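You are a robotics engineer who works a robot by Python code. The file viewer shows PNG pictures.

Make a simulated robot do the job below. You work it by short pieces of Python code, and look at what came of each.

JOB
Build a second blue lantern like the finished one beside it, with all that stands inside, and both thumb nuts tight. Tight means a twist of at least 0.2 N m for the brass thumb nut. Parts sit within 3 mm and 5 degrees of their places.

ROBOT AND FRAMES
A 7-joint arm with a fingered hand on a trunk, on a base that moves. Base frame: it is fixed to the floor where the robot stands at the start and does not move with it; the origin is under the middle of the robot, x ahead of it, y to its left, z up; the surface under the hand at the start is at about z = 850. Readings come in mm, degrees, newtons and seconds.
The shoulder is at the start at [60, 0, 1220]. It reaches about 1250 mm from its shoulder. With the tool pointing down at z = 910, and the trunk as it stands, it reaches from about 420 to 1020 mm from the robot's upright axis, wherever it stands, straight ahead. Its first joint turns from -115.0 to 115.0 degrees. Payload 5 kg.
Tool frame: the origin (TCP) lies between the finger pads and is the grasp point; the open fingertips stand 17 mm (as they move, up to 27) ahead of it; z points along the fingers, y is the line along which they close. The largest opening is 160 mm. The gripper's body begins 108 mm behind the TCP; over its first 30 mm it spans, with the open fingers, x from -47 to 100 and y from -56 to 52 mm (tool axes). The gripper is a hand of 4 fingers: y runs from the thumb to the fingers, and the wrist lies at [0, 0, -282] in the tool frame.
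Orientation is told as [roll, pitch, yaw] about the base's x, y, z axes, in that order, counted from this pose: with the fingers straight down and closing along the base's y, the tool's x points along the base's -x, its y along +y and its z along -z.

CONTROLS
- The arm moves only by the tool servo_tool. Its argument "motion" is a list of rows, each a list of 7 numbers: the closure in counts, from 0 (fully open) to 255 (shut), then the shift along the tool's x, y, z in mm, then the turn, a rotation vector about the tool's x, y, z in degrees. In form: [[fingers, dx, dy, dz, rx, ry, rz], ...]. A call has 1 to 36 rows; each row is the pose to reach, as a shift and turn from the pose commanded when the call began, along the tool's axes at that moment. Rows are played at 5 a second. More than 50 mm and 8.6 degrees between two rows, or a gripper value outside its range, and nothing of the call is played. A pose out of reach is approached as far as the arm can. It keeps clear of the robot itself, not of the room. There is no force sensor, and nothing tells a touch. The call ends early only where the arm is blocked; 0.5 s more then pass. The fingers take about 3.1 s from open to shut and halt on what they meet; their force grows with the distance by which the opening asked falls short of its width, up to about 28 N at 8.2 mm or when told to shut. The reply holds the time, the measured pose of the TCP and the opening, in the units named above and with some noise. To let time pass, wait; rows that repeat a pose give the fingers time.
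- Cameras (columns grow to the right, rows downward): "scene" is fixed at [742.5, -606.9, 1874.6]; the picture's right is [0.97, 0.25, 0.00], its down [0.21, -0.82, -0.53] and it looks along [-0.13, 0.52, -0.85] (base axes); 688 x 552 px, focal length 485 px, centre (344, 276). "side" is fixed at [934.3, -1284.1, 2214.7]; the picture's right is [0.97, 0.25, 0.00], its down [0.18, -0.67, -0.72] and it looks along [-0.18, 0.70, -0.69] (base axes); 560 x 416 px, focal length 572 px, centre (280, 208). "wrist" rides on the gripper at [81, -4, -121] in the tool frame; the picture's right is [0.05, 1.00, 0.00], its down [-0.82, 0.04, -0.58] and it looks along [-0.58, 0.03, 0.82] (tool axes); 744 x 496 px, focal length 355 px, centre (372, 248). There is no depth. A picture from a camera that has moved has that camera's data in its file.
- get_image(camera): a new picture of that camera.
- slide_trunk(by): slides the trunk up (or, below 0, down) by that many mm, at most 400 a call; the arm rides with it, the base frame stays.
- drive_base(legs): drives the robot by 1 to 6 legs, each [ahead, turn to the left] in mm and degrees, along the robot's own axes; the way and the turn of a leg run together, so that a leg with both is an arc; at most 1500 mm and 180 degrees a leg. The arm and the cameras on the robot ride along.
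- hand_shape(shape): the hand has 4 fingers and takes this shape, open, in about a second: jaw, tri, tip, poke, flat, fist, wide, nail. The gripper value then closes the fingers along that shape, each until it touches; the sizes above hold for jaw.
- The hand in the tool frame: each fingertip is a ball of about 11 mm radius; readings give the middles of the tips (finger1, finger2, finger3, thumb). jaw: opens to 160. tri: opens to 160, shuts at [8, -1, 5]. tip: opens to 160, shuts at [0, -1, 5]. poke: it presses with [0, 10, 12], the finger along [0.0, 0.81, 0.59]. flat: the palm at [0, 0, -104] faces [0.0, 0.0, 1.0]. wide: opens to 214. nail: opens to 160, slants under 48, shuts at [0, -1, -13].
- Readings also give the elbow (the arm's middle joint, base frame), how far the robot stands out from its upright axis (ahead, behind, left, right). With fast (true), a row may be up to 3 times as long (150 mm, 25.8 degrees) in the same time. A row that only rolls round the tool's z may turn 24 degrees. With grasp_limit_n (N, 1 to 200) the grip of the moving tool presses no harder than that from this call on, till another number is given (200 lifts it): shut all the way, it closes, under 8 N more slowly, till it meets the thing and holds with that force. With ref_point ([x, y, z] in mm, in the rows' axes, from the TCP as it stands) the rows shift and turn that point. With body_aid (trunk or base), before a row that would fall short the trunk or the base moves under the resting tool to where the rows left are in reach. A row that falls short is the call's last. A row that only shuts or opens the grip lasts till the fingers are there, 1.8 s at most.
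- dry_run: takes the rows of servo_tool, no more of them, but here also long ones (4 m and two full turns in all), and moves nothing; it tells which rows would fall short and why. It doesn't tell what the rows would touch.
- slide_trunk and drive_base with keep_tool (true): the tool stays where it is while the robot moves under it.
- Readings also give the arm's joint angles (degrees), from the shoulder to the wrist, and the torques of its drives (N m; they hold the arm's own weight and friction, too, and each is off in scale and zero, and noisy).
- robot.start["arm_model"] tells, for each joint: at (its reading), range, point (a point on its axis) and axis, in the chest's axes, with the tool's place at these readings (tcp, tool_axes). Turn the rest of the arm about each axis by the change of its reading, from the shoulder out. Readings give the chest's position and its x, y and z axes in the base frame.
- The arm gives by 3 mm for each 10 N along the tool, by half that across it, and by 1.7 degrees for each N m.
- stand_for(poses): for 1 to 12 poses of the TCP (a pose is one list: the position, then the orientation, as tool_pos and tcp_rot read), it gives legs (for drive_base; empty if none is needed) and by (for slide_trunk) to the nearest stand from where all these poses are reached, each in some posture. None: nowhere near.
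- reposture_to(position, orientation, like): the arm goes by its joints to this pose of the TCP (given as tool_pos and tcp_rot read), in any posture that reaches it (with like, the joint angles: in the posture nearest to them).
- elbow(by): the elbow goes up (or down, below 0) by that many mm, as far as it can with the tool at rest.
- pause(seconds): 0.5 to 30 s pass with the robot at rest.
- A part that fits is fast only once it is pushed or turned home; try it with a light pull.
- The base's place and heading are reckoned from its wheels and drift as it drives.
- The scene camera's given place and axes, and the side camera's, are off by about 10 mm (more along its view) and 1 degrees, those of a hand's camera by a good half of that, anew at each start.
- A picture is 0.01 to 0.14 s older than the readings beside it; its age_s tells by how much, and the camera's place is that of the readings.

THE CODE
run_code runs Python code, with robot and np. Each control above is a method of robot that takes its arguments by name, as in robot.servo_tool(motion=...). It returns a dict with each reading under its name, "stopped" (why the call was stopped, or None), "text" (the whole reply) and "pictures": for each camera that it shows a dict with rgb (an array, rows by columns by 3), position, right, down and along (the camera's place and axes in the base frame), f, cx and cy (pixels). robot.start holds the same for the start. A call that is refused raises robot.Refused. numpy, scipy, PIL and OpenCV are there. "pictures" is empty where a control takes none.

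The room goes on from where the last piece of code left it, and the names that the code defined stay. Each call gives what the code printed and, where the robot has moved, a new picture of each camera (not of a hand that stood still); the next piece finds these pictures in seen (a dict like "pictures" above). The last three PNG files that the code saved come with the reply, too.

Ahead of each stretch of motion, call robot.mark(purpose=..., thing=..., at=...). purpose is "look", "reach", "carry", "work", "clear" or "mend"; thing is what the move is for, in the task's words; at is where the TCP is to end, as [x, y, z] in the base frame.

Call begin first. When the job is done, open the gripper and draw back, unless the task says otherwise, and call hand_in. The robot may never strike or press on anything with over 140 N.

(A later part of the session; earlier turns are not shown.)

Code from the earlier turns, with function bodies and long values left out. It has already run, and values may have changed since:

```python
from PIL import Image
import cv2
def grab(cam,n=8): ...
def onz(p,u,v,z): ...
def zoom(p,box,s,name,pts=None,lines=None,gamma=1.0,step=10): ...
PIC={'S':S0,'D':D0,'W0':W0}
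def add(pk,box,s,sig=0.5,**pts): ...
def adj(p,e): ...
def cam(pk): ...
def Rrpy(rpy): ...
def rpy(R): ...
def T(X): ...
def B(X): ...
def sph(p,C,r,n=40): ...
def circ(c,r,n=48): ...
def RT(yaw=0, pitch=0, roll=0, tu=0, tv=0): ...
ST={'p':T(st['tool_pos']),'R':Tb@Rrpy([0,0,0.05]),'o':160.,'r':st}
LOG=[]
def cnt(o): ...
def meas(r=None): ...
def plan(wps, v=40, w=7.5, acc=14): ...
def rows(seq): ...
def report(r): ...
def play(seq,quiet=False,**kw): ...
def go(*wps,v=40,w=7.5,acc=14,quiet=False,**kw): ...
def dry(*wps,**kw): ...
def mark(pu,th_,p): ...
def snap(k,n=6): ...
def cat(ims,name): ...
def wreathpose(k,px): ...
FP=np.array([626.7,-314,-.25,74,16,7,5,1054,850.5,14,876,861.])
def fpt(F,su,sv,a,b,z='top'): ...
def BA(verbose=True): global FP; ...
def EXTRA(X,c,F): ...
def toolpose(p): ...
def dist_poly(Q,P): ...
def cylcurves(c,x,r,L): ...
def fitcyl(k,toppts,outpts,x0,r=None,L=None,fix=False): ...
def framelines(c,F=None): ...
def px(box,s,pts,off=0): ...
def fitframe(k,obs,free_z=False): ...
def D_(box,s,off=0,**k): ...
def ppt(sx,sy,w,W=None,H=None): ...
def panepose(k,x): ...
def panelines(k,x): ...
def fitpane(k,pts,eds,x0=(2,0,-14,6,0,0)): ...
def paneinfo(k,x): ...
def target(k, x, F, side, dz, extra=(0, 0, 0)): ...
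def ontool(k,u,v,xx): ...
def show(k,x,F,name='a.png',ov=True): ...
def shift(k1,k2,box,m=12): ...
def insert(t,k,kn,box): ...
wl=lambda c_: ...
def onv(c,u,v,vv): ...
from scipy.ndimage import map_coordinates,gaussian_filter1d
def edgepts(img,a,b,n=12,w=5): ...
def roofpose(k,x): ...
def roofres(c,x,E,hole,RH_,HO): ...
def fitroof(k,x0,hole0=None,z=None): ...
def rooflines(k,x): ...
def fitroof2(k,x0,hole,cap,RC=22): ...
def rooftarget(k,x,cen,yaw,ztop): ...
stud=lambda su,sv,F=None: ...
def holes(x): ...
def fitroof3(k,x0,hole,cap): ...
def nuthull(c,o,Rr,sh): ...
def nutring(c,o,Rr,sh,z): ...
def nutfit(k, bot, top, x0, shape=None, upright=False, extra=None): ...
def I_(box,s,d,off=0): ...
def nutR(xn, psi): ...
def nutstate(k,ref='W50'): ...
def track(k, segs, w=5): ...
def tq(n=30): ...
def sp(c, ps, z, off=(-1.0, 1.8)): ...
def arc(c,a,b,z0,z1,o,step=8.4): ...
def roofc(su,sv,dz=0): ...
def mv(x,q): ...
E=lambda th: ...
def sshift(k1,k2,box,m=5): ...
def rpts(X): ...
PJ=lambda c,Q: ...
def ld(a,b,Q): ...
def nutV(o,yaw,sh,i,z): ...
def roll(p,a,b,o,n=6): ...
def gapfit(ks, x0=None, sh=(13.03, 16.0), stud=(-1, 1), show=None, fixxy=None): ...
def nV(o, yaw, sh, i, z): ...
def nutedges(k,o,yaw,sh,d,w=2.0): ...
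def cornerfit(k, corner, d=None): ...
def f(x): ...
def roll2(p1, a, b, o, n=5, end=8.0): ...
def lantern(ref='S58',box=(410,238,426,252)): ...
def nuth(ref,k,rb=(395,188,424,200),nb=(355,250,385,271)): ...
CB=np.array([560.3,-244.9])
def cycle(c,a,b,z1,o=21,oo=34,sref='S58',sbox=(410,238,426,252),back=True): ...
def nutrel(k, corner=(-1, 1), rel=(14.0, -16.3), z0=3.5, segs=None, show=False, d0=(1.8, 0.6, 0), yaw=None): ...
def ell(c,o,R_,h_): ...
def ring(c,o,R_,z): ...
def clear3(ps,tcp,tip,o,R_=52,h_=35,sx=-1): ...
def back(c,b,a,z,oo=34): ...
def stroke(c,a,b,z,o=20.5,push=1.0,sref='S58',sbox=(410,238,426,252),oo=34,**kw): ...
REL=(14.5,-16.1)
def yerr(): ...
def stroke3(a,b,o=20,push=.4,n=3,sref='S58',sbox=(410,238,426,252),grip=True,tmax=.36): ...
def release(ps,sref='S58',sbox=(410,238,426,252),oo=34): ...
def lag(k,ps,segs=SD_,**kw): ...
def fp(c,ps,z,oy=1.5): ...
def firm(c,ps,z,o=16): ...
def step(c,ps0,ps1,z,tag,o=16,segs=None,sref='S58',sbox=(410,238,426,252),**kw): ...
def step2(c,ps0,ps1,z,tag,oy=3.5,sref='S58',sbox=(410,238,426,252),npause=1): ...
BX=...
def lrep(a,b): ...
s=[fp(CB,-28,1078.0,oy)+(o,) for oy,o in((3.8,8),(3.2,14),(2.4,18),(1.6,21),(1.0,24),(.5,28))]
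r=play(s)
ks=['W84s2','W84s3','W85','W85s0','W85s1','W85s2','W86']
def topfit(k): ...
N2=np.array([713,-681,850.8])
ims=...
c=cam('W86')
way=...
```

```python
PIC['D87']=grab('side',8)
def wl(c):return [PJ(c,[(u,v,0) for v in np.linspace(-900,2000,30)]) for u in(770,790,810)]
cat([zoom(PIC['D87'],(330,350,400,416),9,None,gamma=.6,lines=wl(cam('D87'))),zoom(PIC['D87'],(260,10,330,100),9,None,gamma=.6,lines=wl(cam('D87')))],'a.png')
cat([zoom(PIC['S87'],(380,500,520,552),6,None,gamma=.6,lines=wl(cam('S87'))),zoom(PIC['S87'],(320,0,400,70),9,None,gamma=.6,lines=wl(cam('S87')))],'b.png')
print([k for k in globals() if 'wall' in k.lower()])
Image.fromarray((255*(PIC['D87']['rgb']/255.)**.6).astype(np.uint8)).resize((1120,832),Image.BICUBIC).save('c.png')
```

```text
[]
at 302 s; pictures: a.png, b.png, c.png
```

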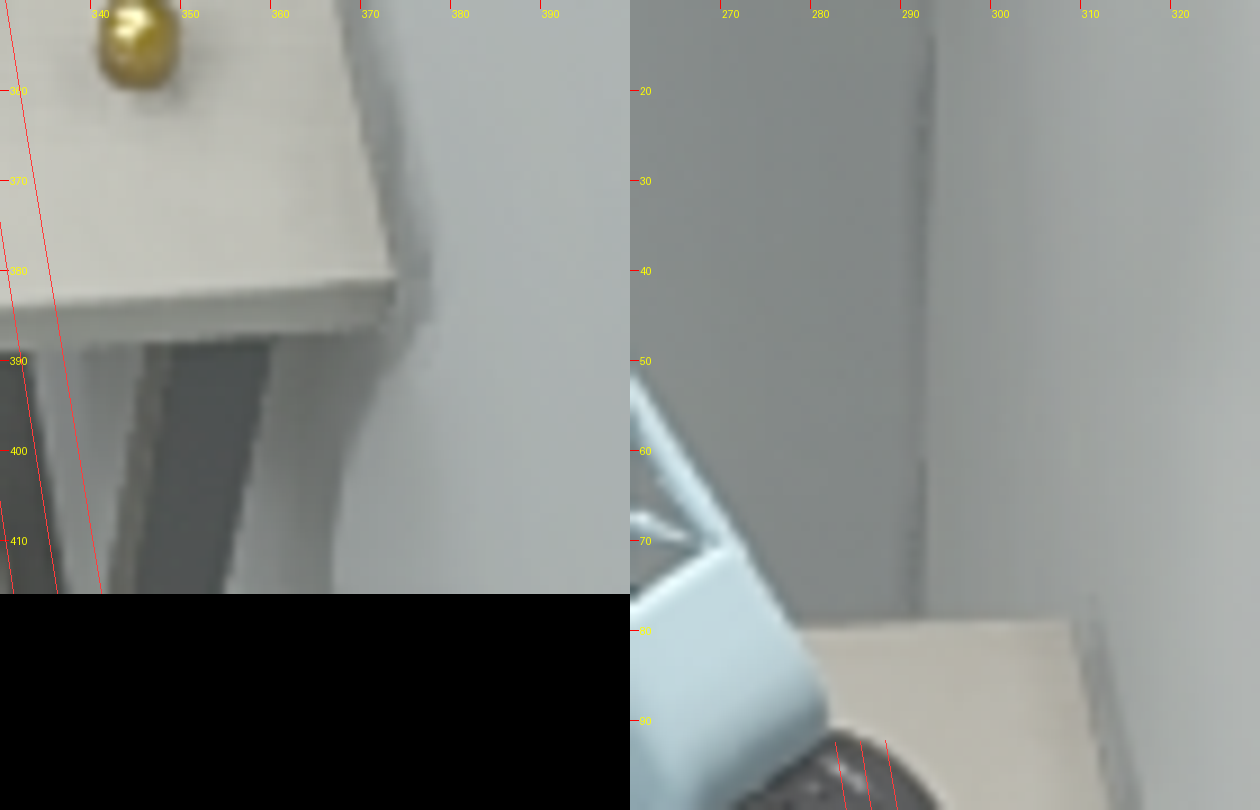

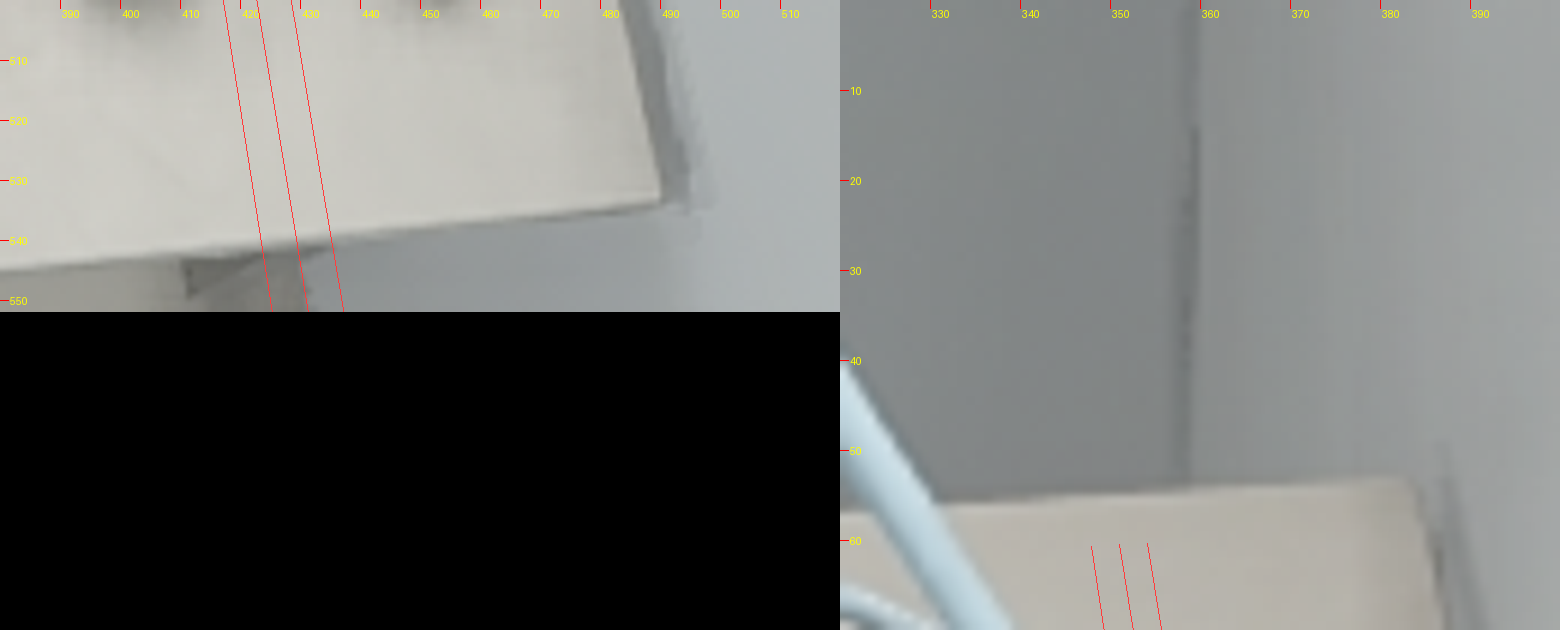

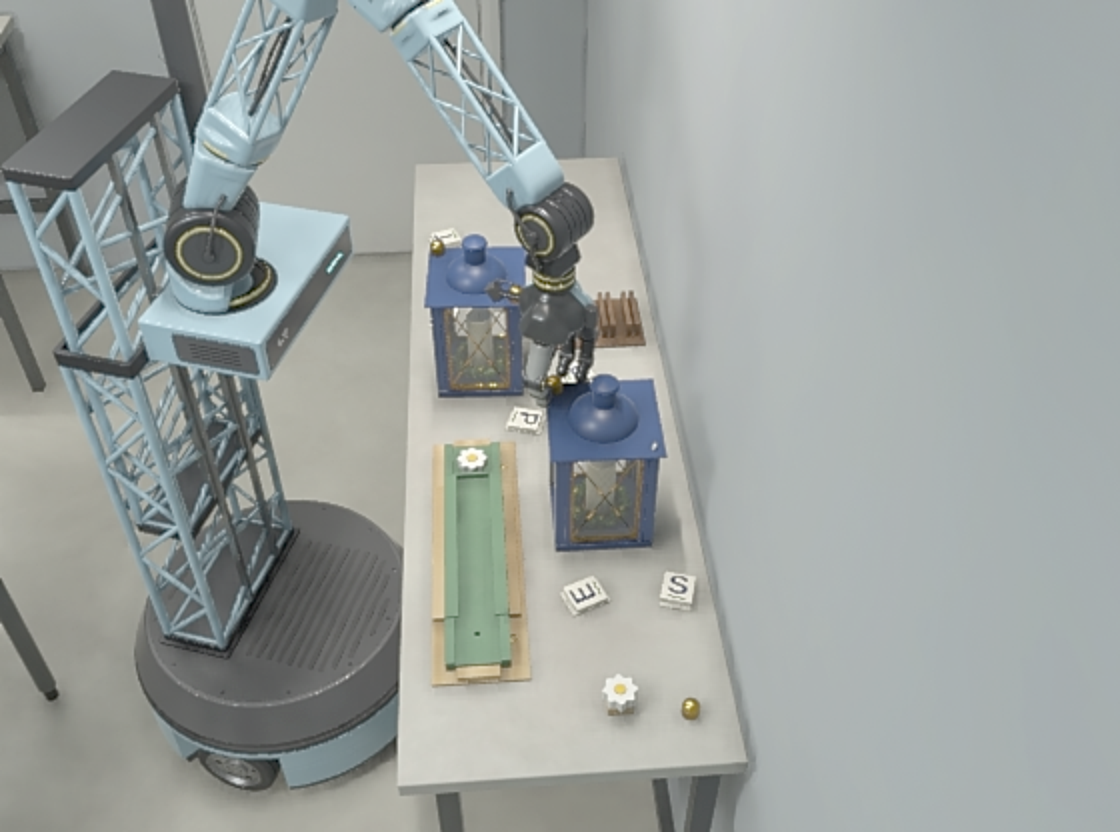

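```python
mark('reach','second thumb nut',[713.5,-680,868.8])
way=[dict(p=ST['p']+[0,0,22],v=12),dict(p=ST['p']+[0,0,105],r=35),dict(p=[645,-510,1185],R=RT(0),o=40,r=90),dict(p=[703,-678,1000],R=RT(4),r=50),dict(p=[712,-680,912],v=25)]
go(*way)
snap('W87');print(ST['r']['fingertips'])
zoom(PIC['W87'],(310,100,440,230),8,'a.png',gamma=.75,lines=[nuthull(cam('W87'),N2,np.eye(3),(13,16,9.5))])
```

```text
t 307.5 pos [ 710.68 -680.77  911.  ] err [-1.32 -0.77 -1.  ] rerr [-0.1  -0.01 -0.3 ] open 40.5 stopped None
   q [18.8, 73.8, -23.5, 40.1, 24.2, 69.3, -147.4] tau [0.78, -64.57, -6.65, -16.75, -0.31, 0.42, 0.13]
[[29.9, 31.0, 6.0], [0.5, 30.2, 5.9], [-30.0, 31.0, 6.2], [0.1, -33.5, 4.0]]
at 308 s; pictures: scene, wrist, side, a.png
```

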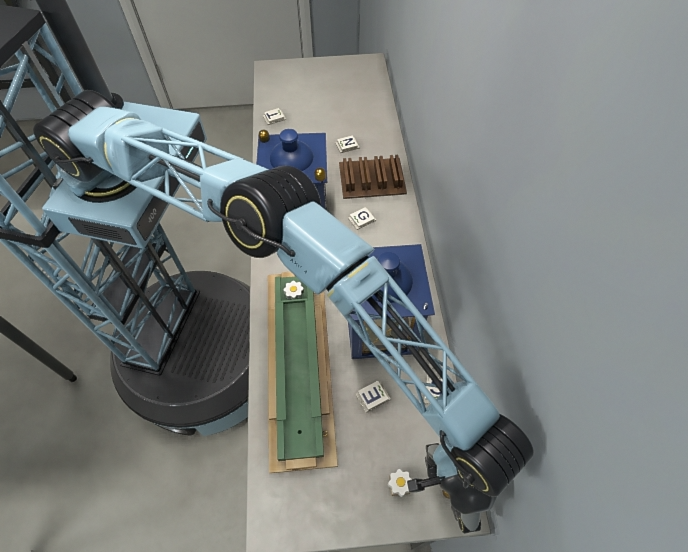

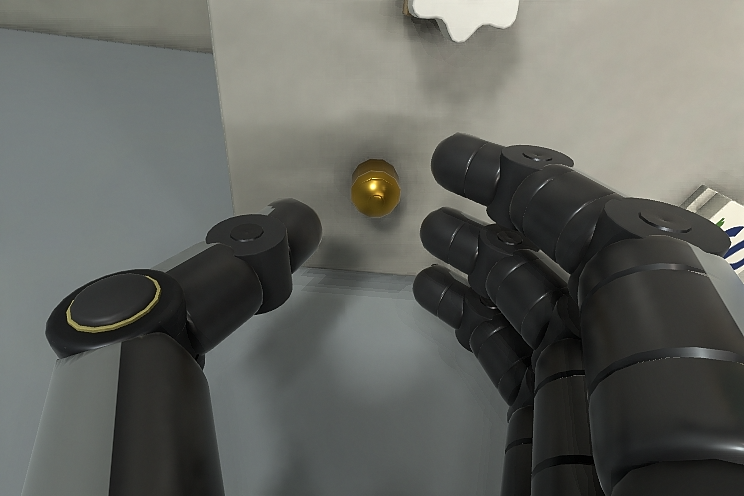

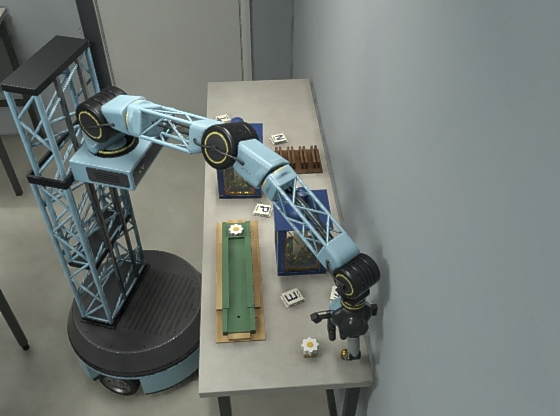

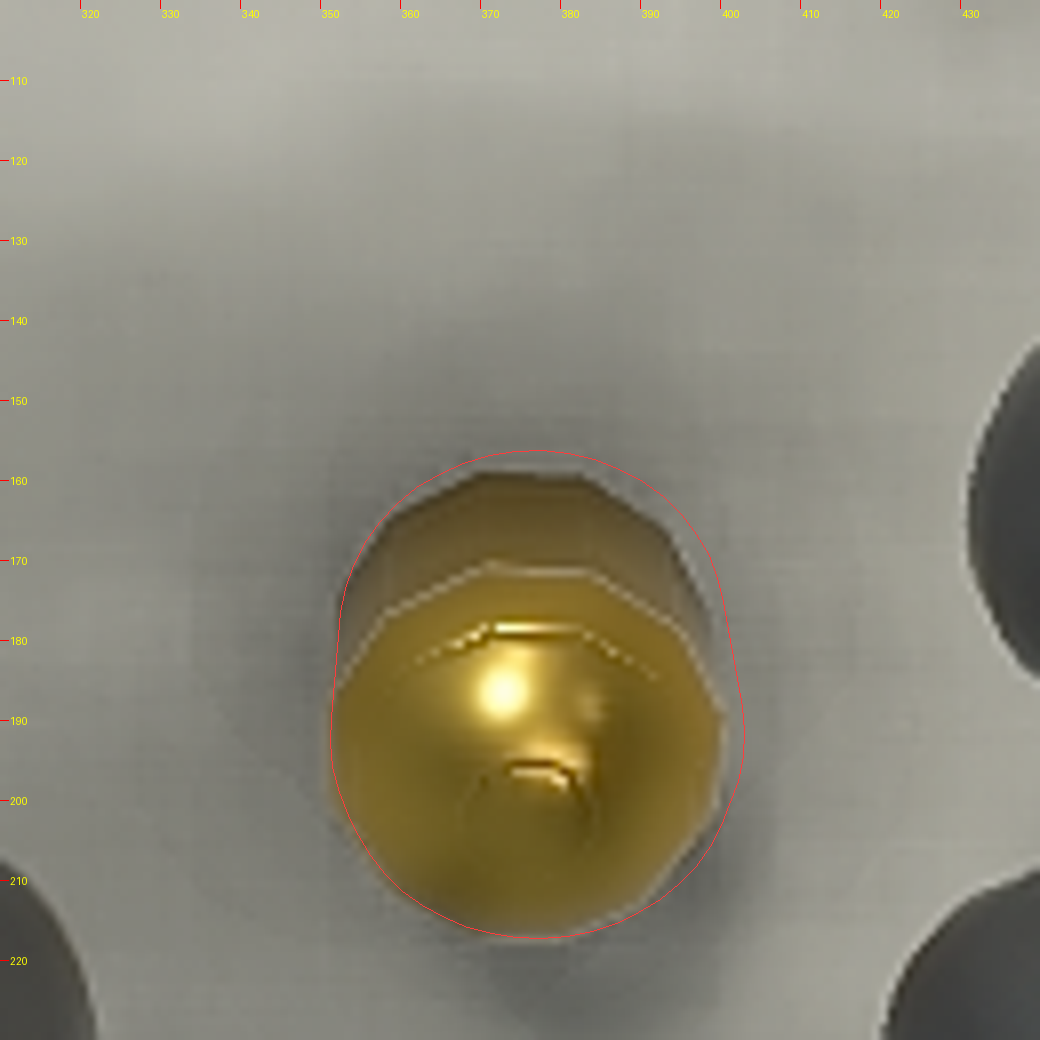

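```python
b2={-1:(358.5,164.5),0:(369.7,158.7),1:(382.8,159.2),2:(393.3,165.8)};t2={-1:(358.5,177),0:(371,170.8),1:(384,171.3),2:(395,178.5),3:(400.5,190)}
x2,L=nutfit('W87',b2,t2,[0,0,60,0,0,0],None,upright=True,extra=lambda x,p,R:[((p+R@x[:3])[2]-850.8)/.2])
print(toolpose(PIC['W87'])[0],ST['p'])
# where nut 1 stood in the hand while it was being turned (same fit, same scale)
b1={-1:(351.5,195),0:(364.5,187.3),1:(381,187.2),2:(395,194.2)};t1={-1:(350.5,214),0:(364.5,206.8),1:(382,206.3),2:(397,213.5)}
nutfit('W62',b1,t1,[0,0,18,0,0,0],x2[6:8],upright=True);
for k,(d,r_) in enumerate(LOG):
    if 868<d['p'][2]<870 and d['o']<35:print(k,d['p'],d['o'],T(r_['tool_pos']),r_['fingertips'],r_['time'])
```

```text
W87 nut [-2.18  1.88 60.35 -0.06 -0.03  0.61 12.81 16.09] sd [0.21 0.14 0.2  0.02 0.02 0.61] max 1.9145609933988794 
   base [ 713.88 -681.74  850.8 ] up [-0.  0.]
[ 711.86 -683.69  911.15] [ 712. -680.  912.]
W62 nut [ 2.07  0.18 17.21 -0.19  0.14 -3.36 12.81 16.09] sd [0.6  0.14 1.15 0.02 0.02 0.57] max 1.8749606988568246 
   base [ 559.37 -247.04 1065.07] up [ 0. -0.]
60 [723.   14.2 868.8] 33.0 [722.17  12.99 868.9 ] [[30.0, 28.4, 5.8], [0.1, 26.9, 6.0], [-30.2, 27.7, 6.6], [0.0, -28.2, 3.8]] 147.8
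61 [723.   14.2 868.8] 16 [722.11  12.49 870.2 ] [[30.3, 12.0, 3.3], [-0.2, 27.2, 6.3], [-29.8, 11.6, 4.0], [-0.3, -16.1, 2.4]] 149.3
at 308 s; pictures: none, as the robot has not moved
```

```python
pN=np.array([714.8,-678.6,869.6])
mark('reach','second thumb nut',pN)
go(dict(p=pN+[0,0,22],o=35,r=8),dict(p=pN,o=34,v=6),v=14,acc=5)
snap('W88');print(ST['r']['fingertips'])
zoom(PIC['W88'],(310,160,440,280),7,'a.png',gamma=.7)
```

```text
t 309.5 pos [ 713.92 -679.34  869.2 ] err [-0.88 -0.74 -0.4 ] rerr [-0.09 -0.11 -0.3 ] open 32.7 stopped None
   q [19.0, 76.9, -22.6, 38.8, 23.9, 67.2, -146.9] tau [1.1, -64.97, -6.92, -16.72, -0.13, 0.37, 0.01]
[[29.1, 27.2, 6.3], [0.5, 27.3, 6.1], [-30.0, 28.2, 6.3], [-0.1, -29.6, 5.1]]
at 310 s; pictures: scene, wrist, side, a.png
```

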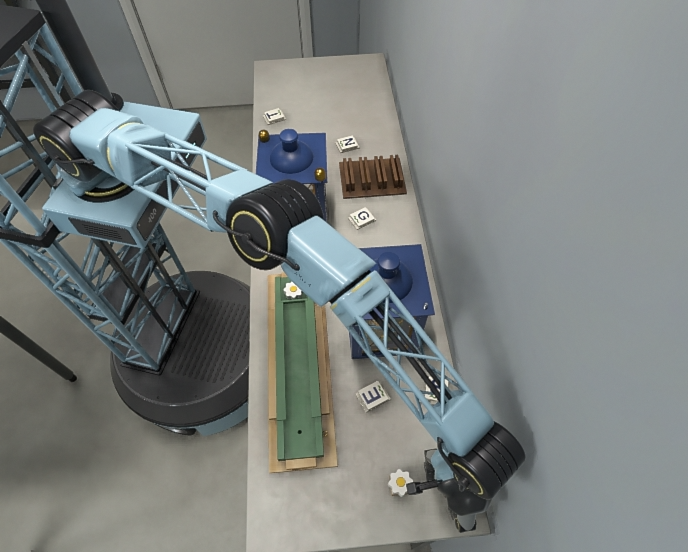

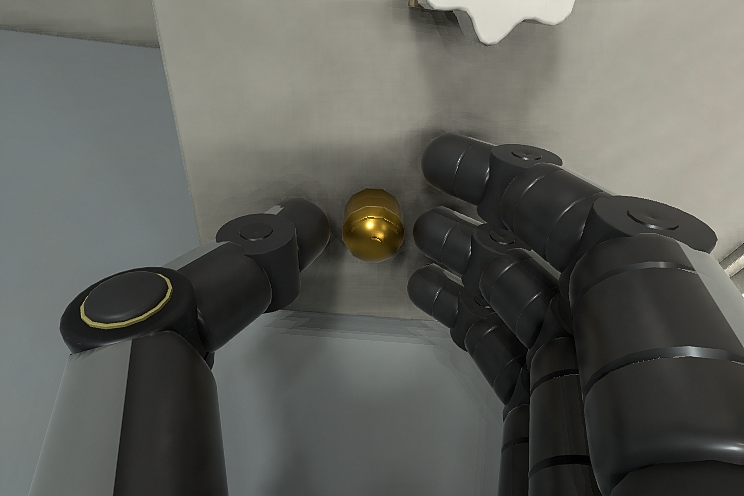

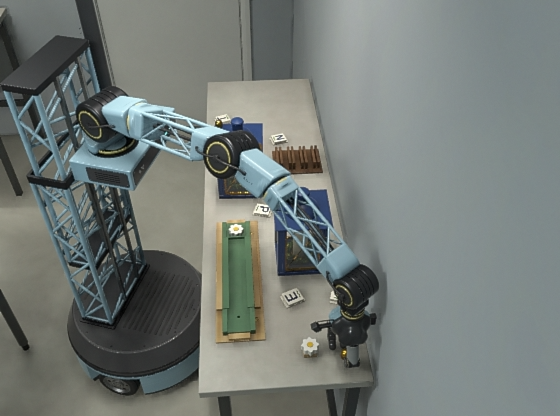

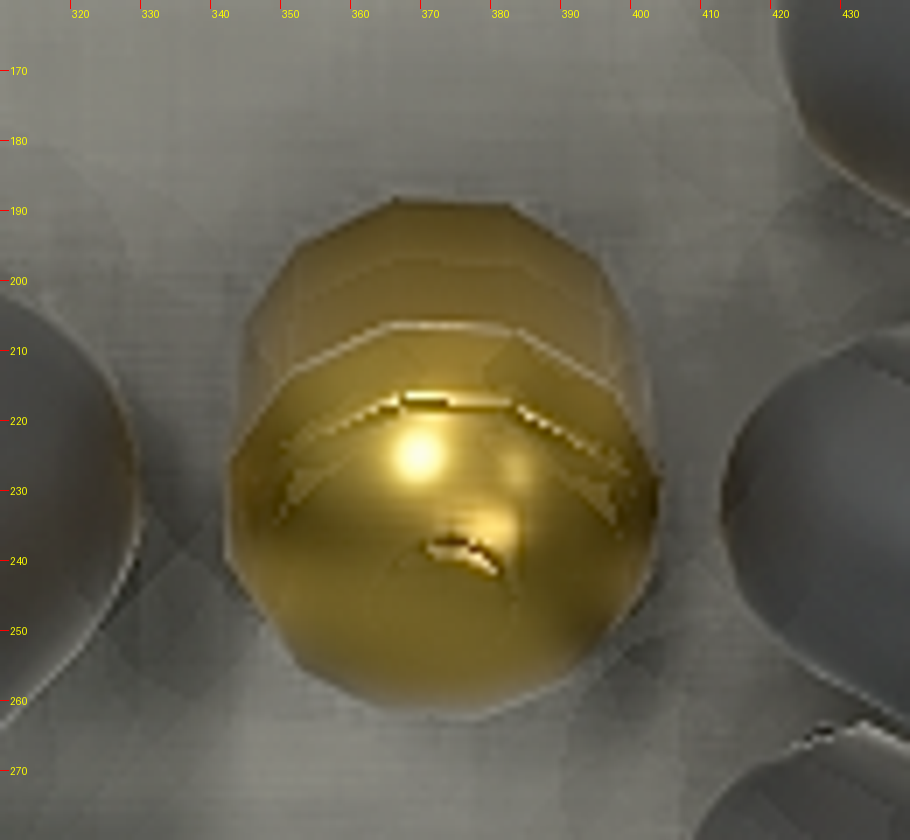

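```python
play([(pN,ST['R'],18)]);print(ST['r']['fingertips'])
mark('carry','second thumb nut',[693.6,-380,1082])
go(dict(p=pN+[-2,0,32]),v=7,acc=3)
snap('W89');print(ST['r']['fingertips'])
zoom(PIC['W89'],(330,175,425,275),10,'a.png',gamma=.7,step=5)
```

```text
t 310.8 pos [ 713.95 -679.56  869.6 ] err [-0.85 -0.96  0.  ] rerr [-0.09 -0.11 -0.3 ] open 19.7 stopped None
   q [19.1, 76.8, -22.6, 38.8, 23.9, 67.2, -146.9] tau [0.43, -63.53, -7.6, -16.92, -0.15, 0.72, 0.1]
[[30.2, 14.7, 4.6], [0.3, 24.9, 6.5], [-29.7, 16.2, 4.3], [0.0, -17.9, 2.6]]
t 312.7 pos [ 711.51 -679.89  901.6 ] err [-1.29 -1.29  0.  ] rerr [-0.09 -0.11 -0.3 ] open 18.2 stopped None
   q [18.9, 74.2, -22.4, 40.5, 23.2, 68.3, -147.0] tau [1.42, -64.06, -7.78, -17.23, -0.3, 0.6, 0.19]
[[30.2, 16.1, 5.3], [0.0, 24.1, 7.6], [-30.0, 18.5, 4.5], [-0.3, -20.1, 3.8]]
at 313 s; pictures: scene, wrist, side, a.png
```

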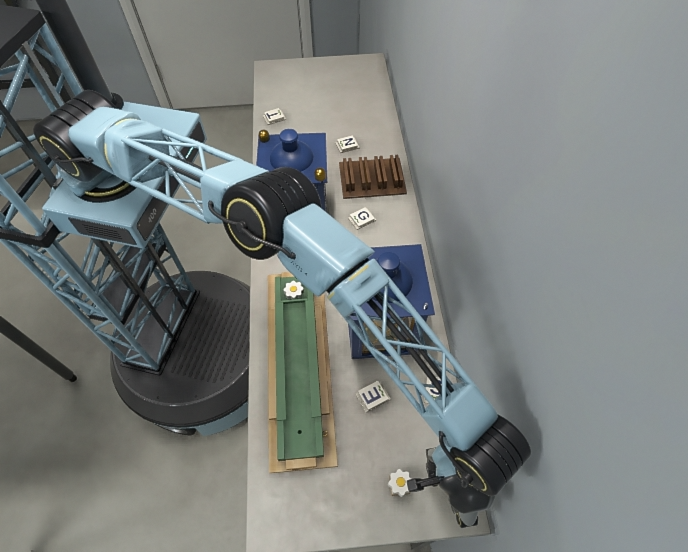

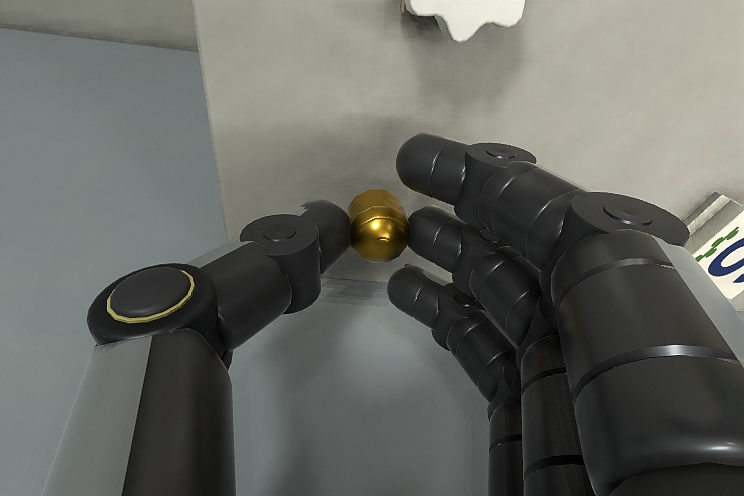

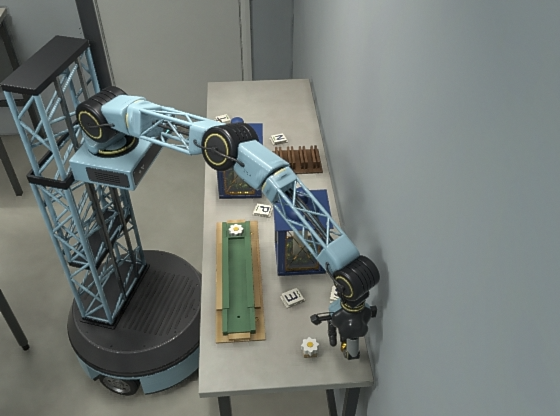

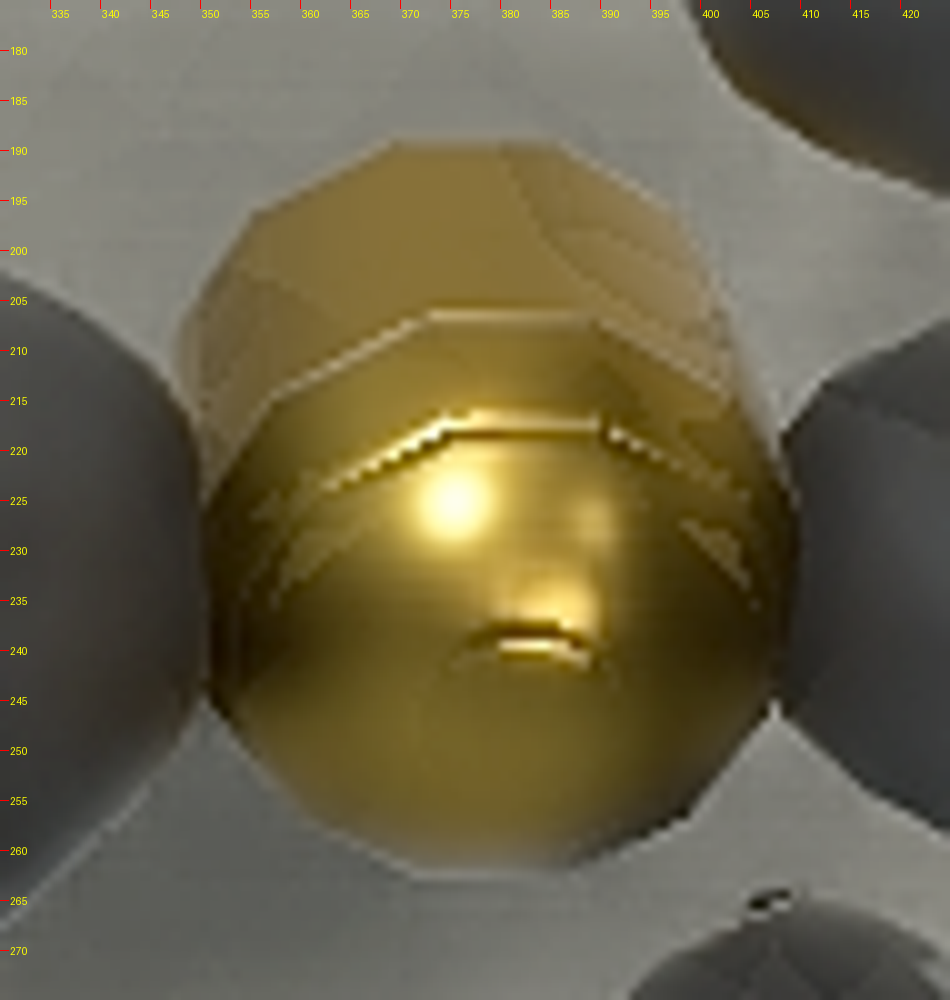

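```python
NS2=(12.85,16.05)
b2={-2:(347.8,208.5),-1:(355.3,196.7),0:(369.3,189),1:(385.6,189.3),2:(398,196.8)};t2={-1:(357.3,214.8),0:(372.8,206.6),1:(389.3,206.7),2:(402.8,214.5)}
xm,L=nutfit('W89',b2,t2,[0,1,18,4,0,0],NS2)
b0={-1:(352.5,195.5),0:(366.3,188.3),1:(382.7,189),2:(395.5,196.8)};t0={-1:(351.3,213.3),0:(365.8,206.2),1:(383.3,207),2:(397.5,215.2)}
x88,_=nutfit('W88',b0,t0,[0,1,18,0,0,0],NS2)
SF=fpt(FP,1,-1,'m','m','stud');print(SF)
Rh=nutR([0,0,0,4.0,0],-38);ph=SF+[0.5,1.3,33]-Rh@xm[:3];print(ph)
way=[dict(p=[698,-640,1060],R=RT(-5),r=60),dict(p=[690,-520,1135],R=nutR([0,0,0,4.0,0],-30),r=50),dict(p=ph+[0,0,6],R=Rh,r=10),dict(p=ph,v=8)]
dry(*way)
go(*way,v=34,acc=11)
r=robot.pause(seconds=.5);ST['r']=r
snap('W90');print(ST['r']['fingertips'])
zoom(PIC['W90'],(330,155,425,275),9,'a.png',gamma=.7,step=5,pts=PJ(cam('W90'),[SF,SF-[0,0,13]]))
```

```text
W89 nut [ 0.01  1.44 19.43  3.67 -1.35 -0.12 12.85 16.05] sd [0.59 0.13 1.17 0.48 0.51 0.53] max 1.617501989195631 
   base [ 712.69 -679.65  881.54] up [-1.72  3.72]
W88 nut [ 0.66  0.19 18.63 -0.69 -0.82 -0.15 12.85 16.05] sd [0.64 0.17 1.33 0.47 0.56 0.6 ] max 1.2917179746585816 
   base [ 714.4  -681.8   849.99] up [-0.73 -0.59]
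[ 693.09 -381.28 1072.36]
[ 691.88 -382.18 1124.64]
15 every row is in reach
fingertips at the last pose, as now bent (base frame): [[756.0, -111.0, 1121.0], [786.0, -114.0, 1119.0], [813.0, -130.0, 1121.0], [772.0, -156.0, 1119.0]]
t 316.6 pos [ 690.9  -384.69 1124.9 ] err [-0.98 -2.51  0.26] rerr [-0.22  0.04  0.1 ] open 19.3 stopped None
   q [-10.7, 38.0, -34.5, 87.8, 27.7, 62.2, -102.4] tau [1.76, -46.06, -9.6, -17.09, -0.09, 0.48, 0.14]
[[29.8, 17.6, 4.1], [0.1, 23.7, 7.5], [-29.5, 20.7, 5.8], [0.5, -20.6, 3.4]]
at 317 s; pictures: scene, wrist, side, a.png
```

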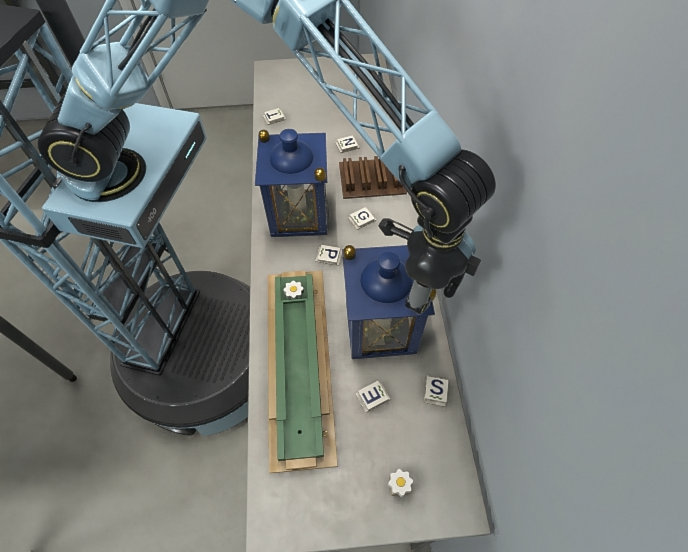

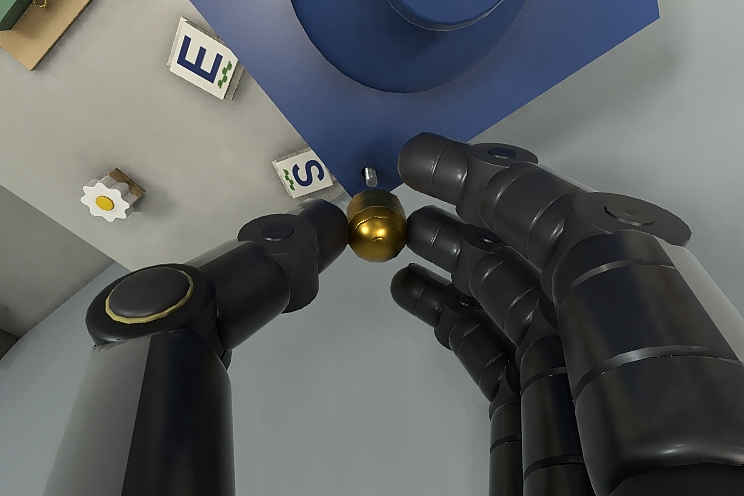

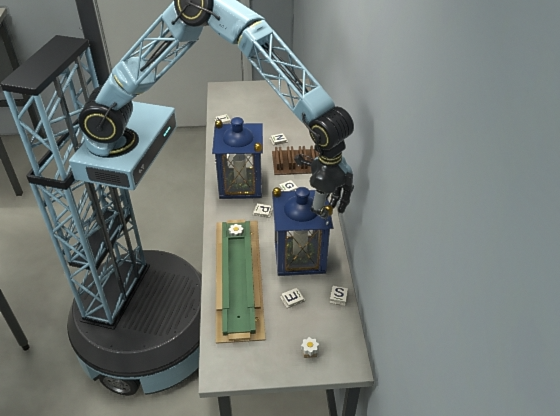

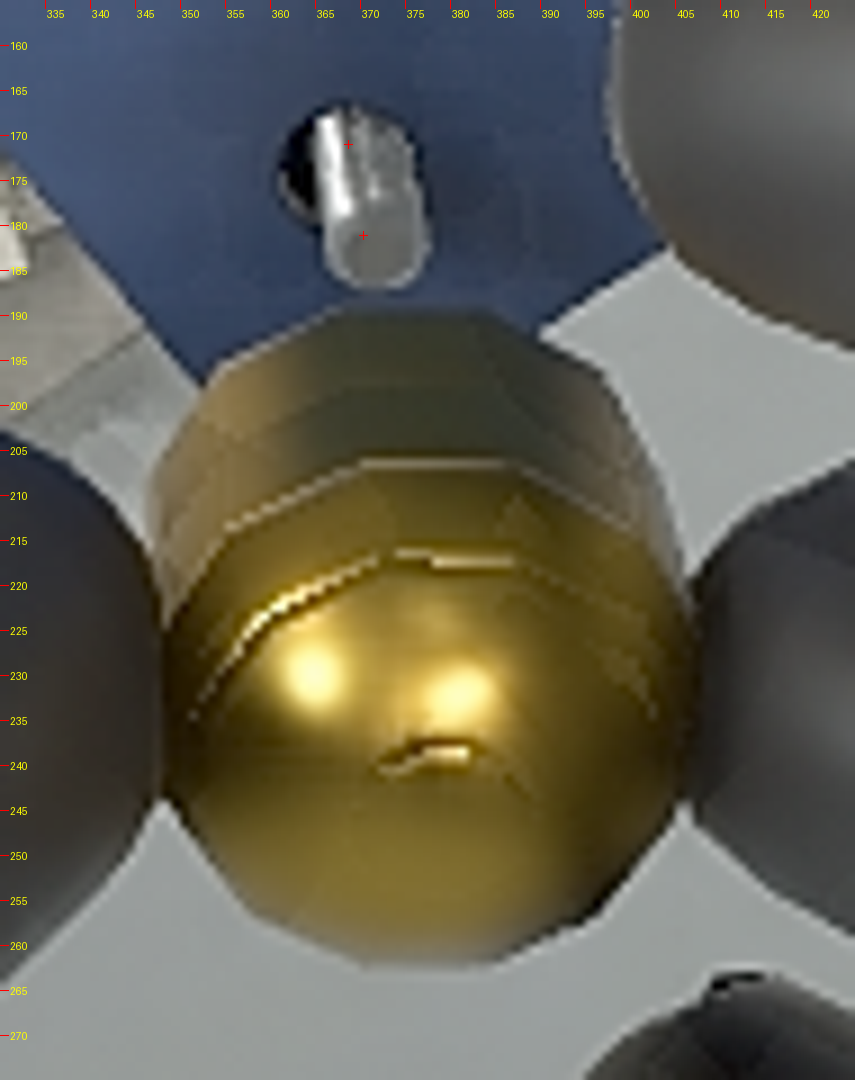

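```python
b2={-2:(346.3,208),-1:(353.7,195.8),0:(367.5,189),1:(384,189.2),2:(397,196.5)};t2={-1:(355,213.8),0:(370,206.3),1:(387,206.5),2:(400.7,214.3)}
xm,L=nutfit('W90',b2,t2,[0,1,18,4,0,0],NS2,extra=lambda x,p,R:[(x[2]-19.1)/.4])
c=cam('W90');p,R=toolpose(PIC['W90']);S2=T(onz(c,371.8,181.7,1072.4));nb=p+R@xm[:3];print('stud',S2,'nut',nb,'diff',S2-nb,'tool',p,'cmd',ST['p'])
print('hole',T(onz(c,368.5,173.5,1059.4)))
```

```text
W90 nut [ 0.28  0.79 19.11  2.5  -1.47 -0.07 12.85 16.05] sd [0.22 0.14 0.38 0.49 0.41 0.47] max 1.2383176835793108 
   base [ 693.34 -382.23 1106.03] up [-1.99 -0.02]
stud [ 693.77 -380.87 1072.4 ] nut [ 693.34 -382.23 1106.03] diff [  0.43   1.35 -33.63] tool [ 692.28 -383.98 1125.05] cmd [ 691.88 -382.18 1124.64]
hole [ 694.15 -382.17 1059.4 ]
at 317 s; pictures: none, as the robot has not moved
```

```python
xm[3:5]=[3.3,-.7];NB=ST['p']+ST['R']@xm[:3]+[.43,1.35,0];Rh=nutR(xm,-38);pA=NB-[0,0,33.6]-Rh@xm[:3];print(pA)
go(dict(p=pA+[0,0,14],R=Rh,r=4),dict(p=pA+[0,0,2],v=7),dict(p=pA-[0,0,4],v=1.6),v=12,acc=4)
r=robot.pause(seconds=.5);ST['r']=r;report(r)
snap('W91');print(r['fingertips'],sshift('W90','W91',(352,203,402,226),8),lantern('S87',BX['FLroof']))
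c=cam('W91');XR2=np.r_[FP[:2]+[1.0,-.4],1059.4,0,0,-.8]
zoom(PIC['W91'],(270,90,490,300),5,'a.png',gamma=.7,step=20,lines=[PJ(c,rpts(XR2))])
```

```text
[ 692.64 -380.79 1091.06]
t 319.3 pos [ 691.72 -381.38 1087.3 ] err [-0.92 -0.59  0.24] rerr [ 0.16 -0.12 -0.02] open 19.3 stopped None
   q [-9.9, 40.3, -33.0, 88.8, 28.2, 59.6, -102.8] tau [1.01, -48.1, -9.35, -15.98, -0.1, 0.54, 0.11]
t 319.8 pos [ 691.75 -381.29 1087.2 ] err [-0.88 -0.5   0.14] rerr [ 0.16 -0.12 -0.02] open 19.3 stopped None
   q [-9.9, 40.3, -33.0, 88.8, 28.2, 59.6, -102.8] tau [1.4, -47.99, -8.75, -16.23, -0.17, 0.48, 0.08]
[[29.8, 17.6, 4.1], [0.1, 23.7, 7.5], [-29.5, 20.7, 5.8], [0.5, -20.6, 3.4]] (np.float64(0.0), np.float64(0.0), 0.889) [-1.25  0.88]
at 320 s; pictures: scene, wrist, side, a.png
```

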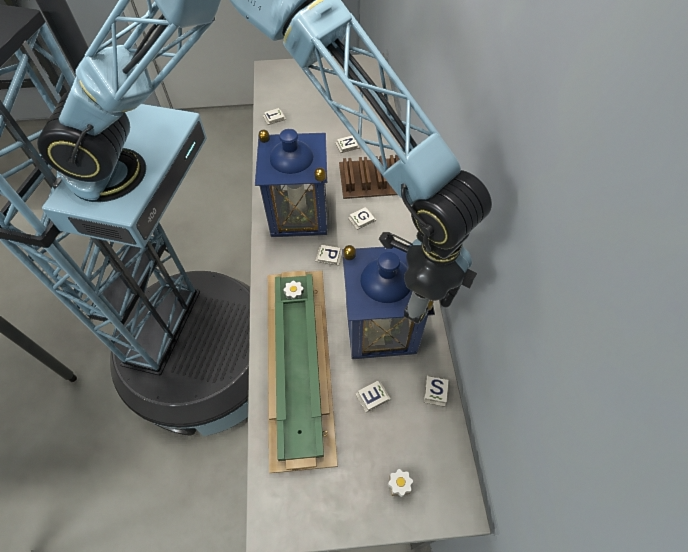

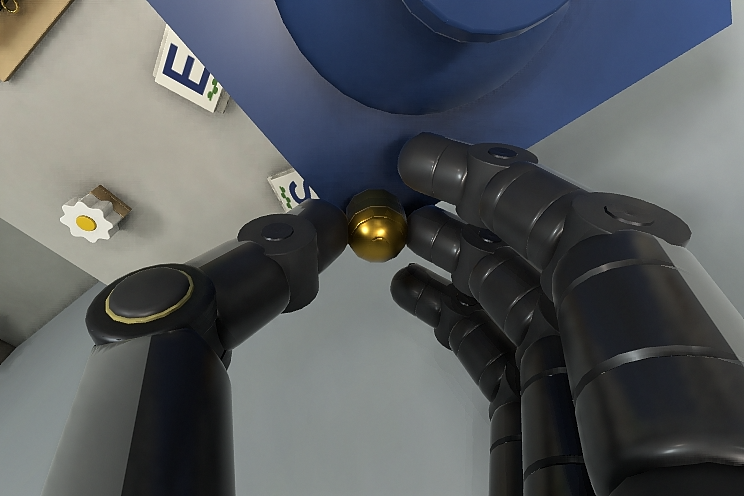

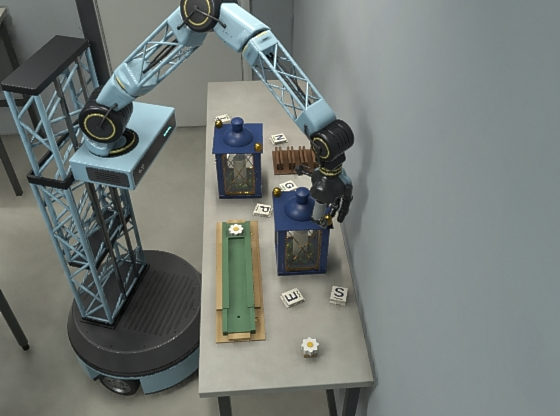

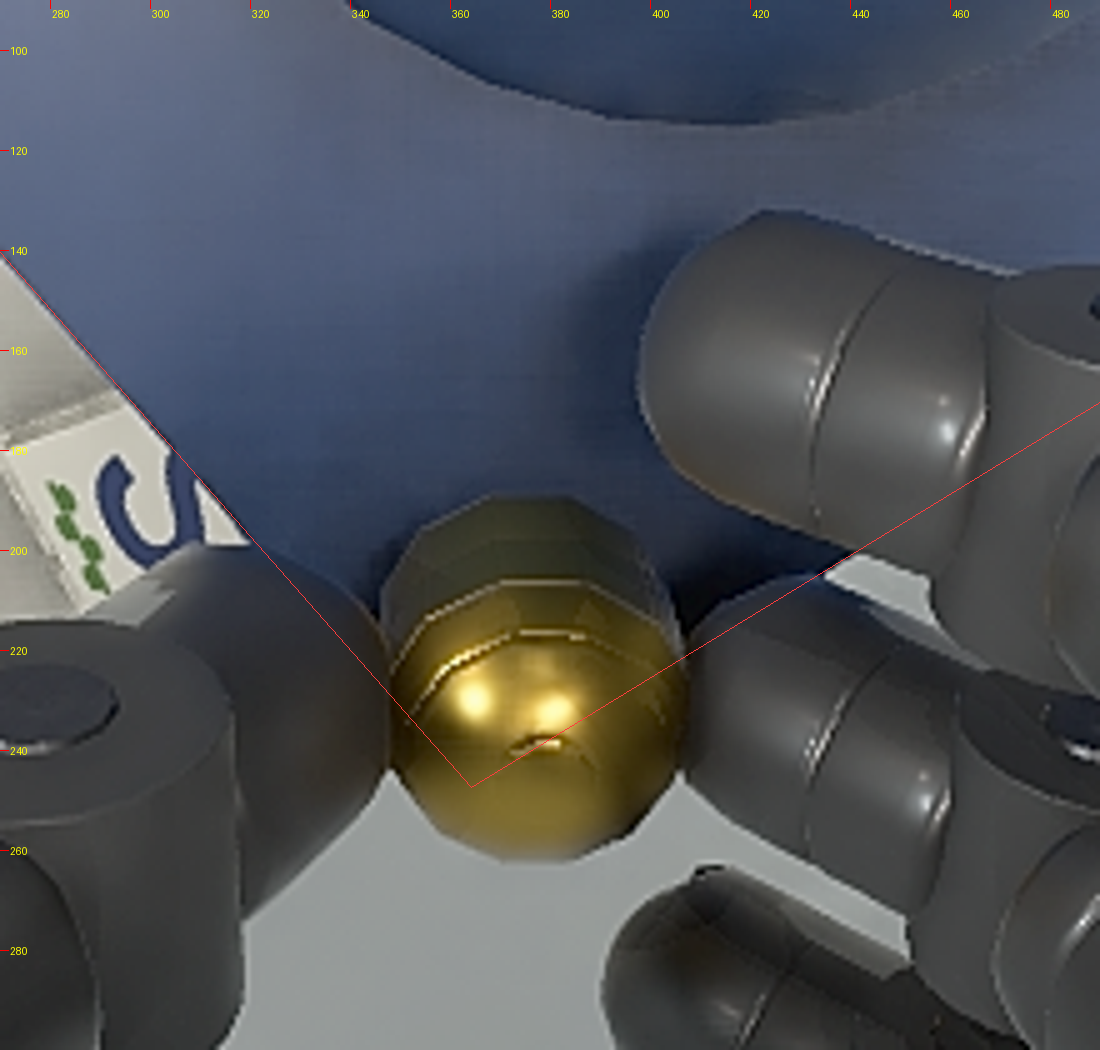

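```python
NB1=(341,244,357,260);PIC['S91']=grab('scene',8);print(sshift('S87','S91',BX['baseFR']),sshift('S87','S91',BX['baseNR']))
p=pA-[0,0,11]
play([(pA-[0,0,d],Rh,18) for d in(6,8,9.6,11,11)]);snap('W92');print(ST['r']['fingertips'],sshift('W90','W92',(352,203,402,226),8),lantern('S91',NB1))
NB=ST['p']+ST['R']@xm[:3];print(NB)
seq=[]
for ps in np.linspace(-38,-105,9)[1:]:
    R=nutR(xm,ps);seq.append((NB-R@xm[:3],R,18))
mark('work','second thumb nut',seq[-1][0])
assert np.abs(lantern('S91',NB1)).max()<.6
play(seq);snap('W93');print(ST['r']['fingertips'],sshift('W90','W93',(352,203,402,226),8),lantern('S91',NB1))
PIC['S93']=grab('scene',6)
cat([zoom(PIC[k],(320,150,440,280),6,None,gamma=.7) for k in('W92','W93')],'a.png')
zoom(PIC['S93'],(360,220,490,330),8,'b.png',gamma=.7)
```

```text
(np.float64(0.125), np.float64(0.0), 0.993) (np.float64(0.0), np.float64(0.0), 0.999)
t 321.3 pos [ 693.49 -381.78 1081.2 ] err [ 0.85 -0.99  1.14] rerr [ 0.16 -0.12 -0.02] open 19.5 stopped None
   q [-9.7, 40.6, -32.7, 89.0, 28.3, 59.0, -103.0] tau [1.45, -44.75, -8.4, -14.71, -0.46, 0.79, 0.24]
[[29.8, 17.6, 4.1], [0.1, 23.7, 7.5], [-30.0, 19.7, 6.2], [0.5, -20.6, 3.4]] (np.float64(0.25), np.float64(2.875), 0.838) [0. 0.]
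[ 693.4  -378.99 1061.03]
t 323.4 pos [ 690.5  -379.69 1082.4 ] err [-0.94 -0.7   2.34] rerr [ 0.14 -0.24 -0.12] open 17.8 stopped None
   q [-20.7, 44.3, -48.6, 92.3, 40.5, 58.8, -44.3] tau [1.64, -44.27, -11.67, -13.66, -0.24, 0.27, 0.08]
[[30.1, 19.1, 5.5], [0.1, 23.7, 7.5], [-30.0, 20.1, 6.2], [-0.7, -20.7, 4.9]] (np.float64(8.0), np.float64(8.0), 0.544) [0. 0.]
at 323 s; pictures: scene, wrist, side, a.png, b.png
```

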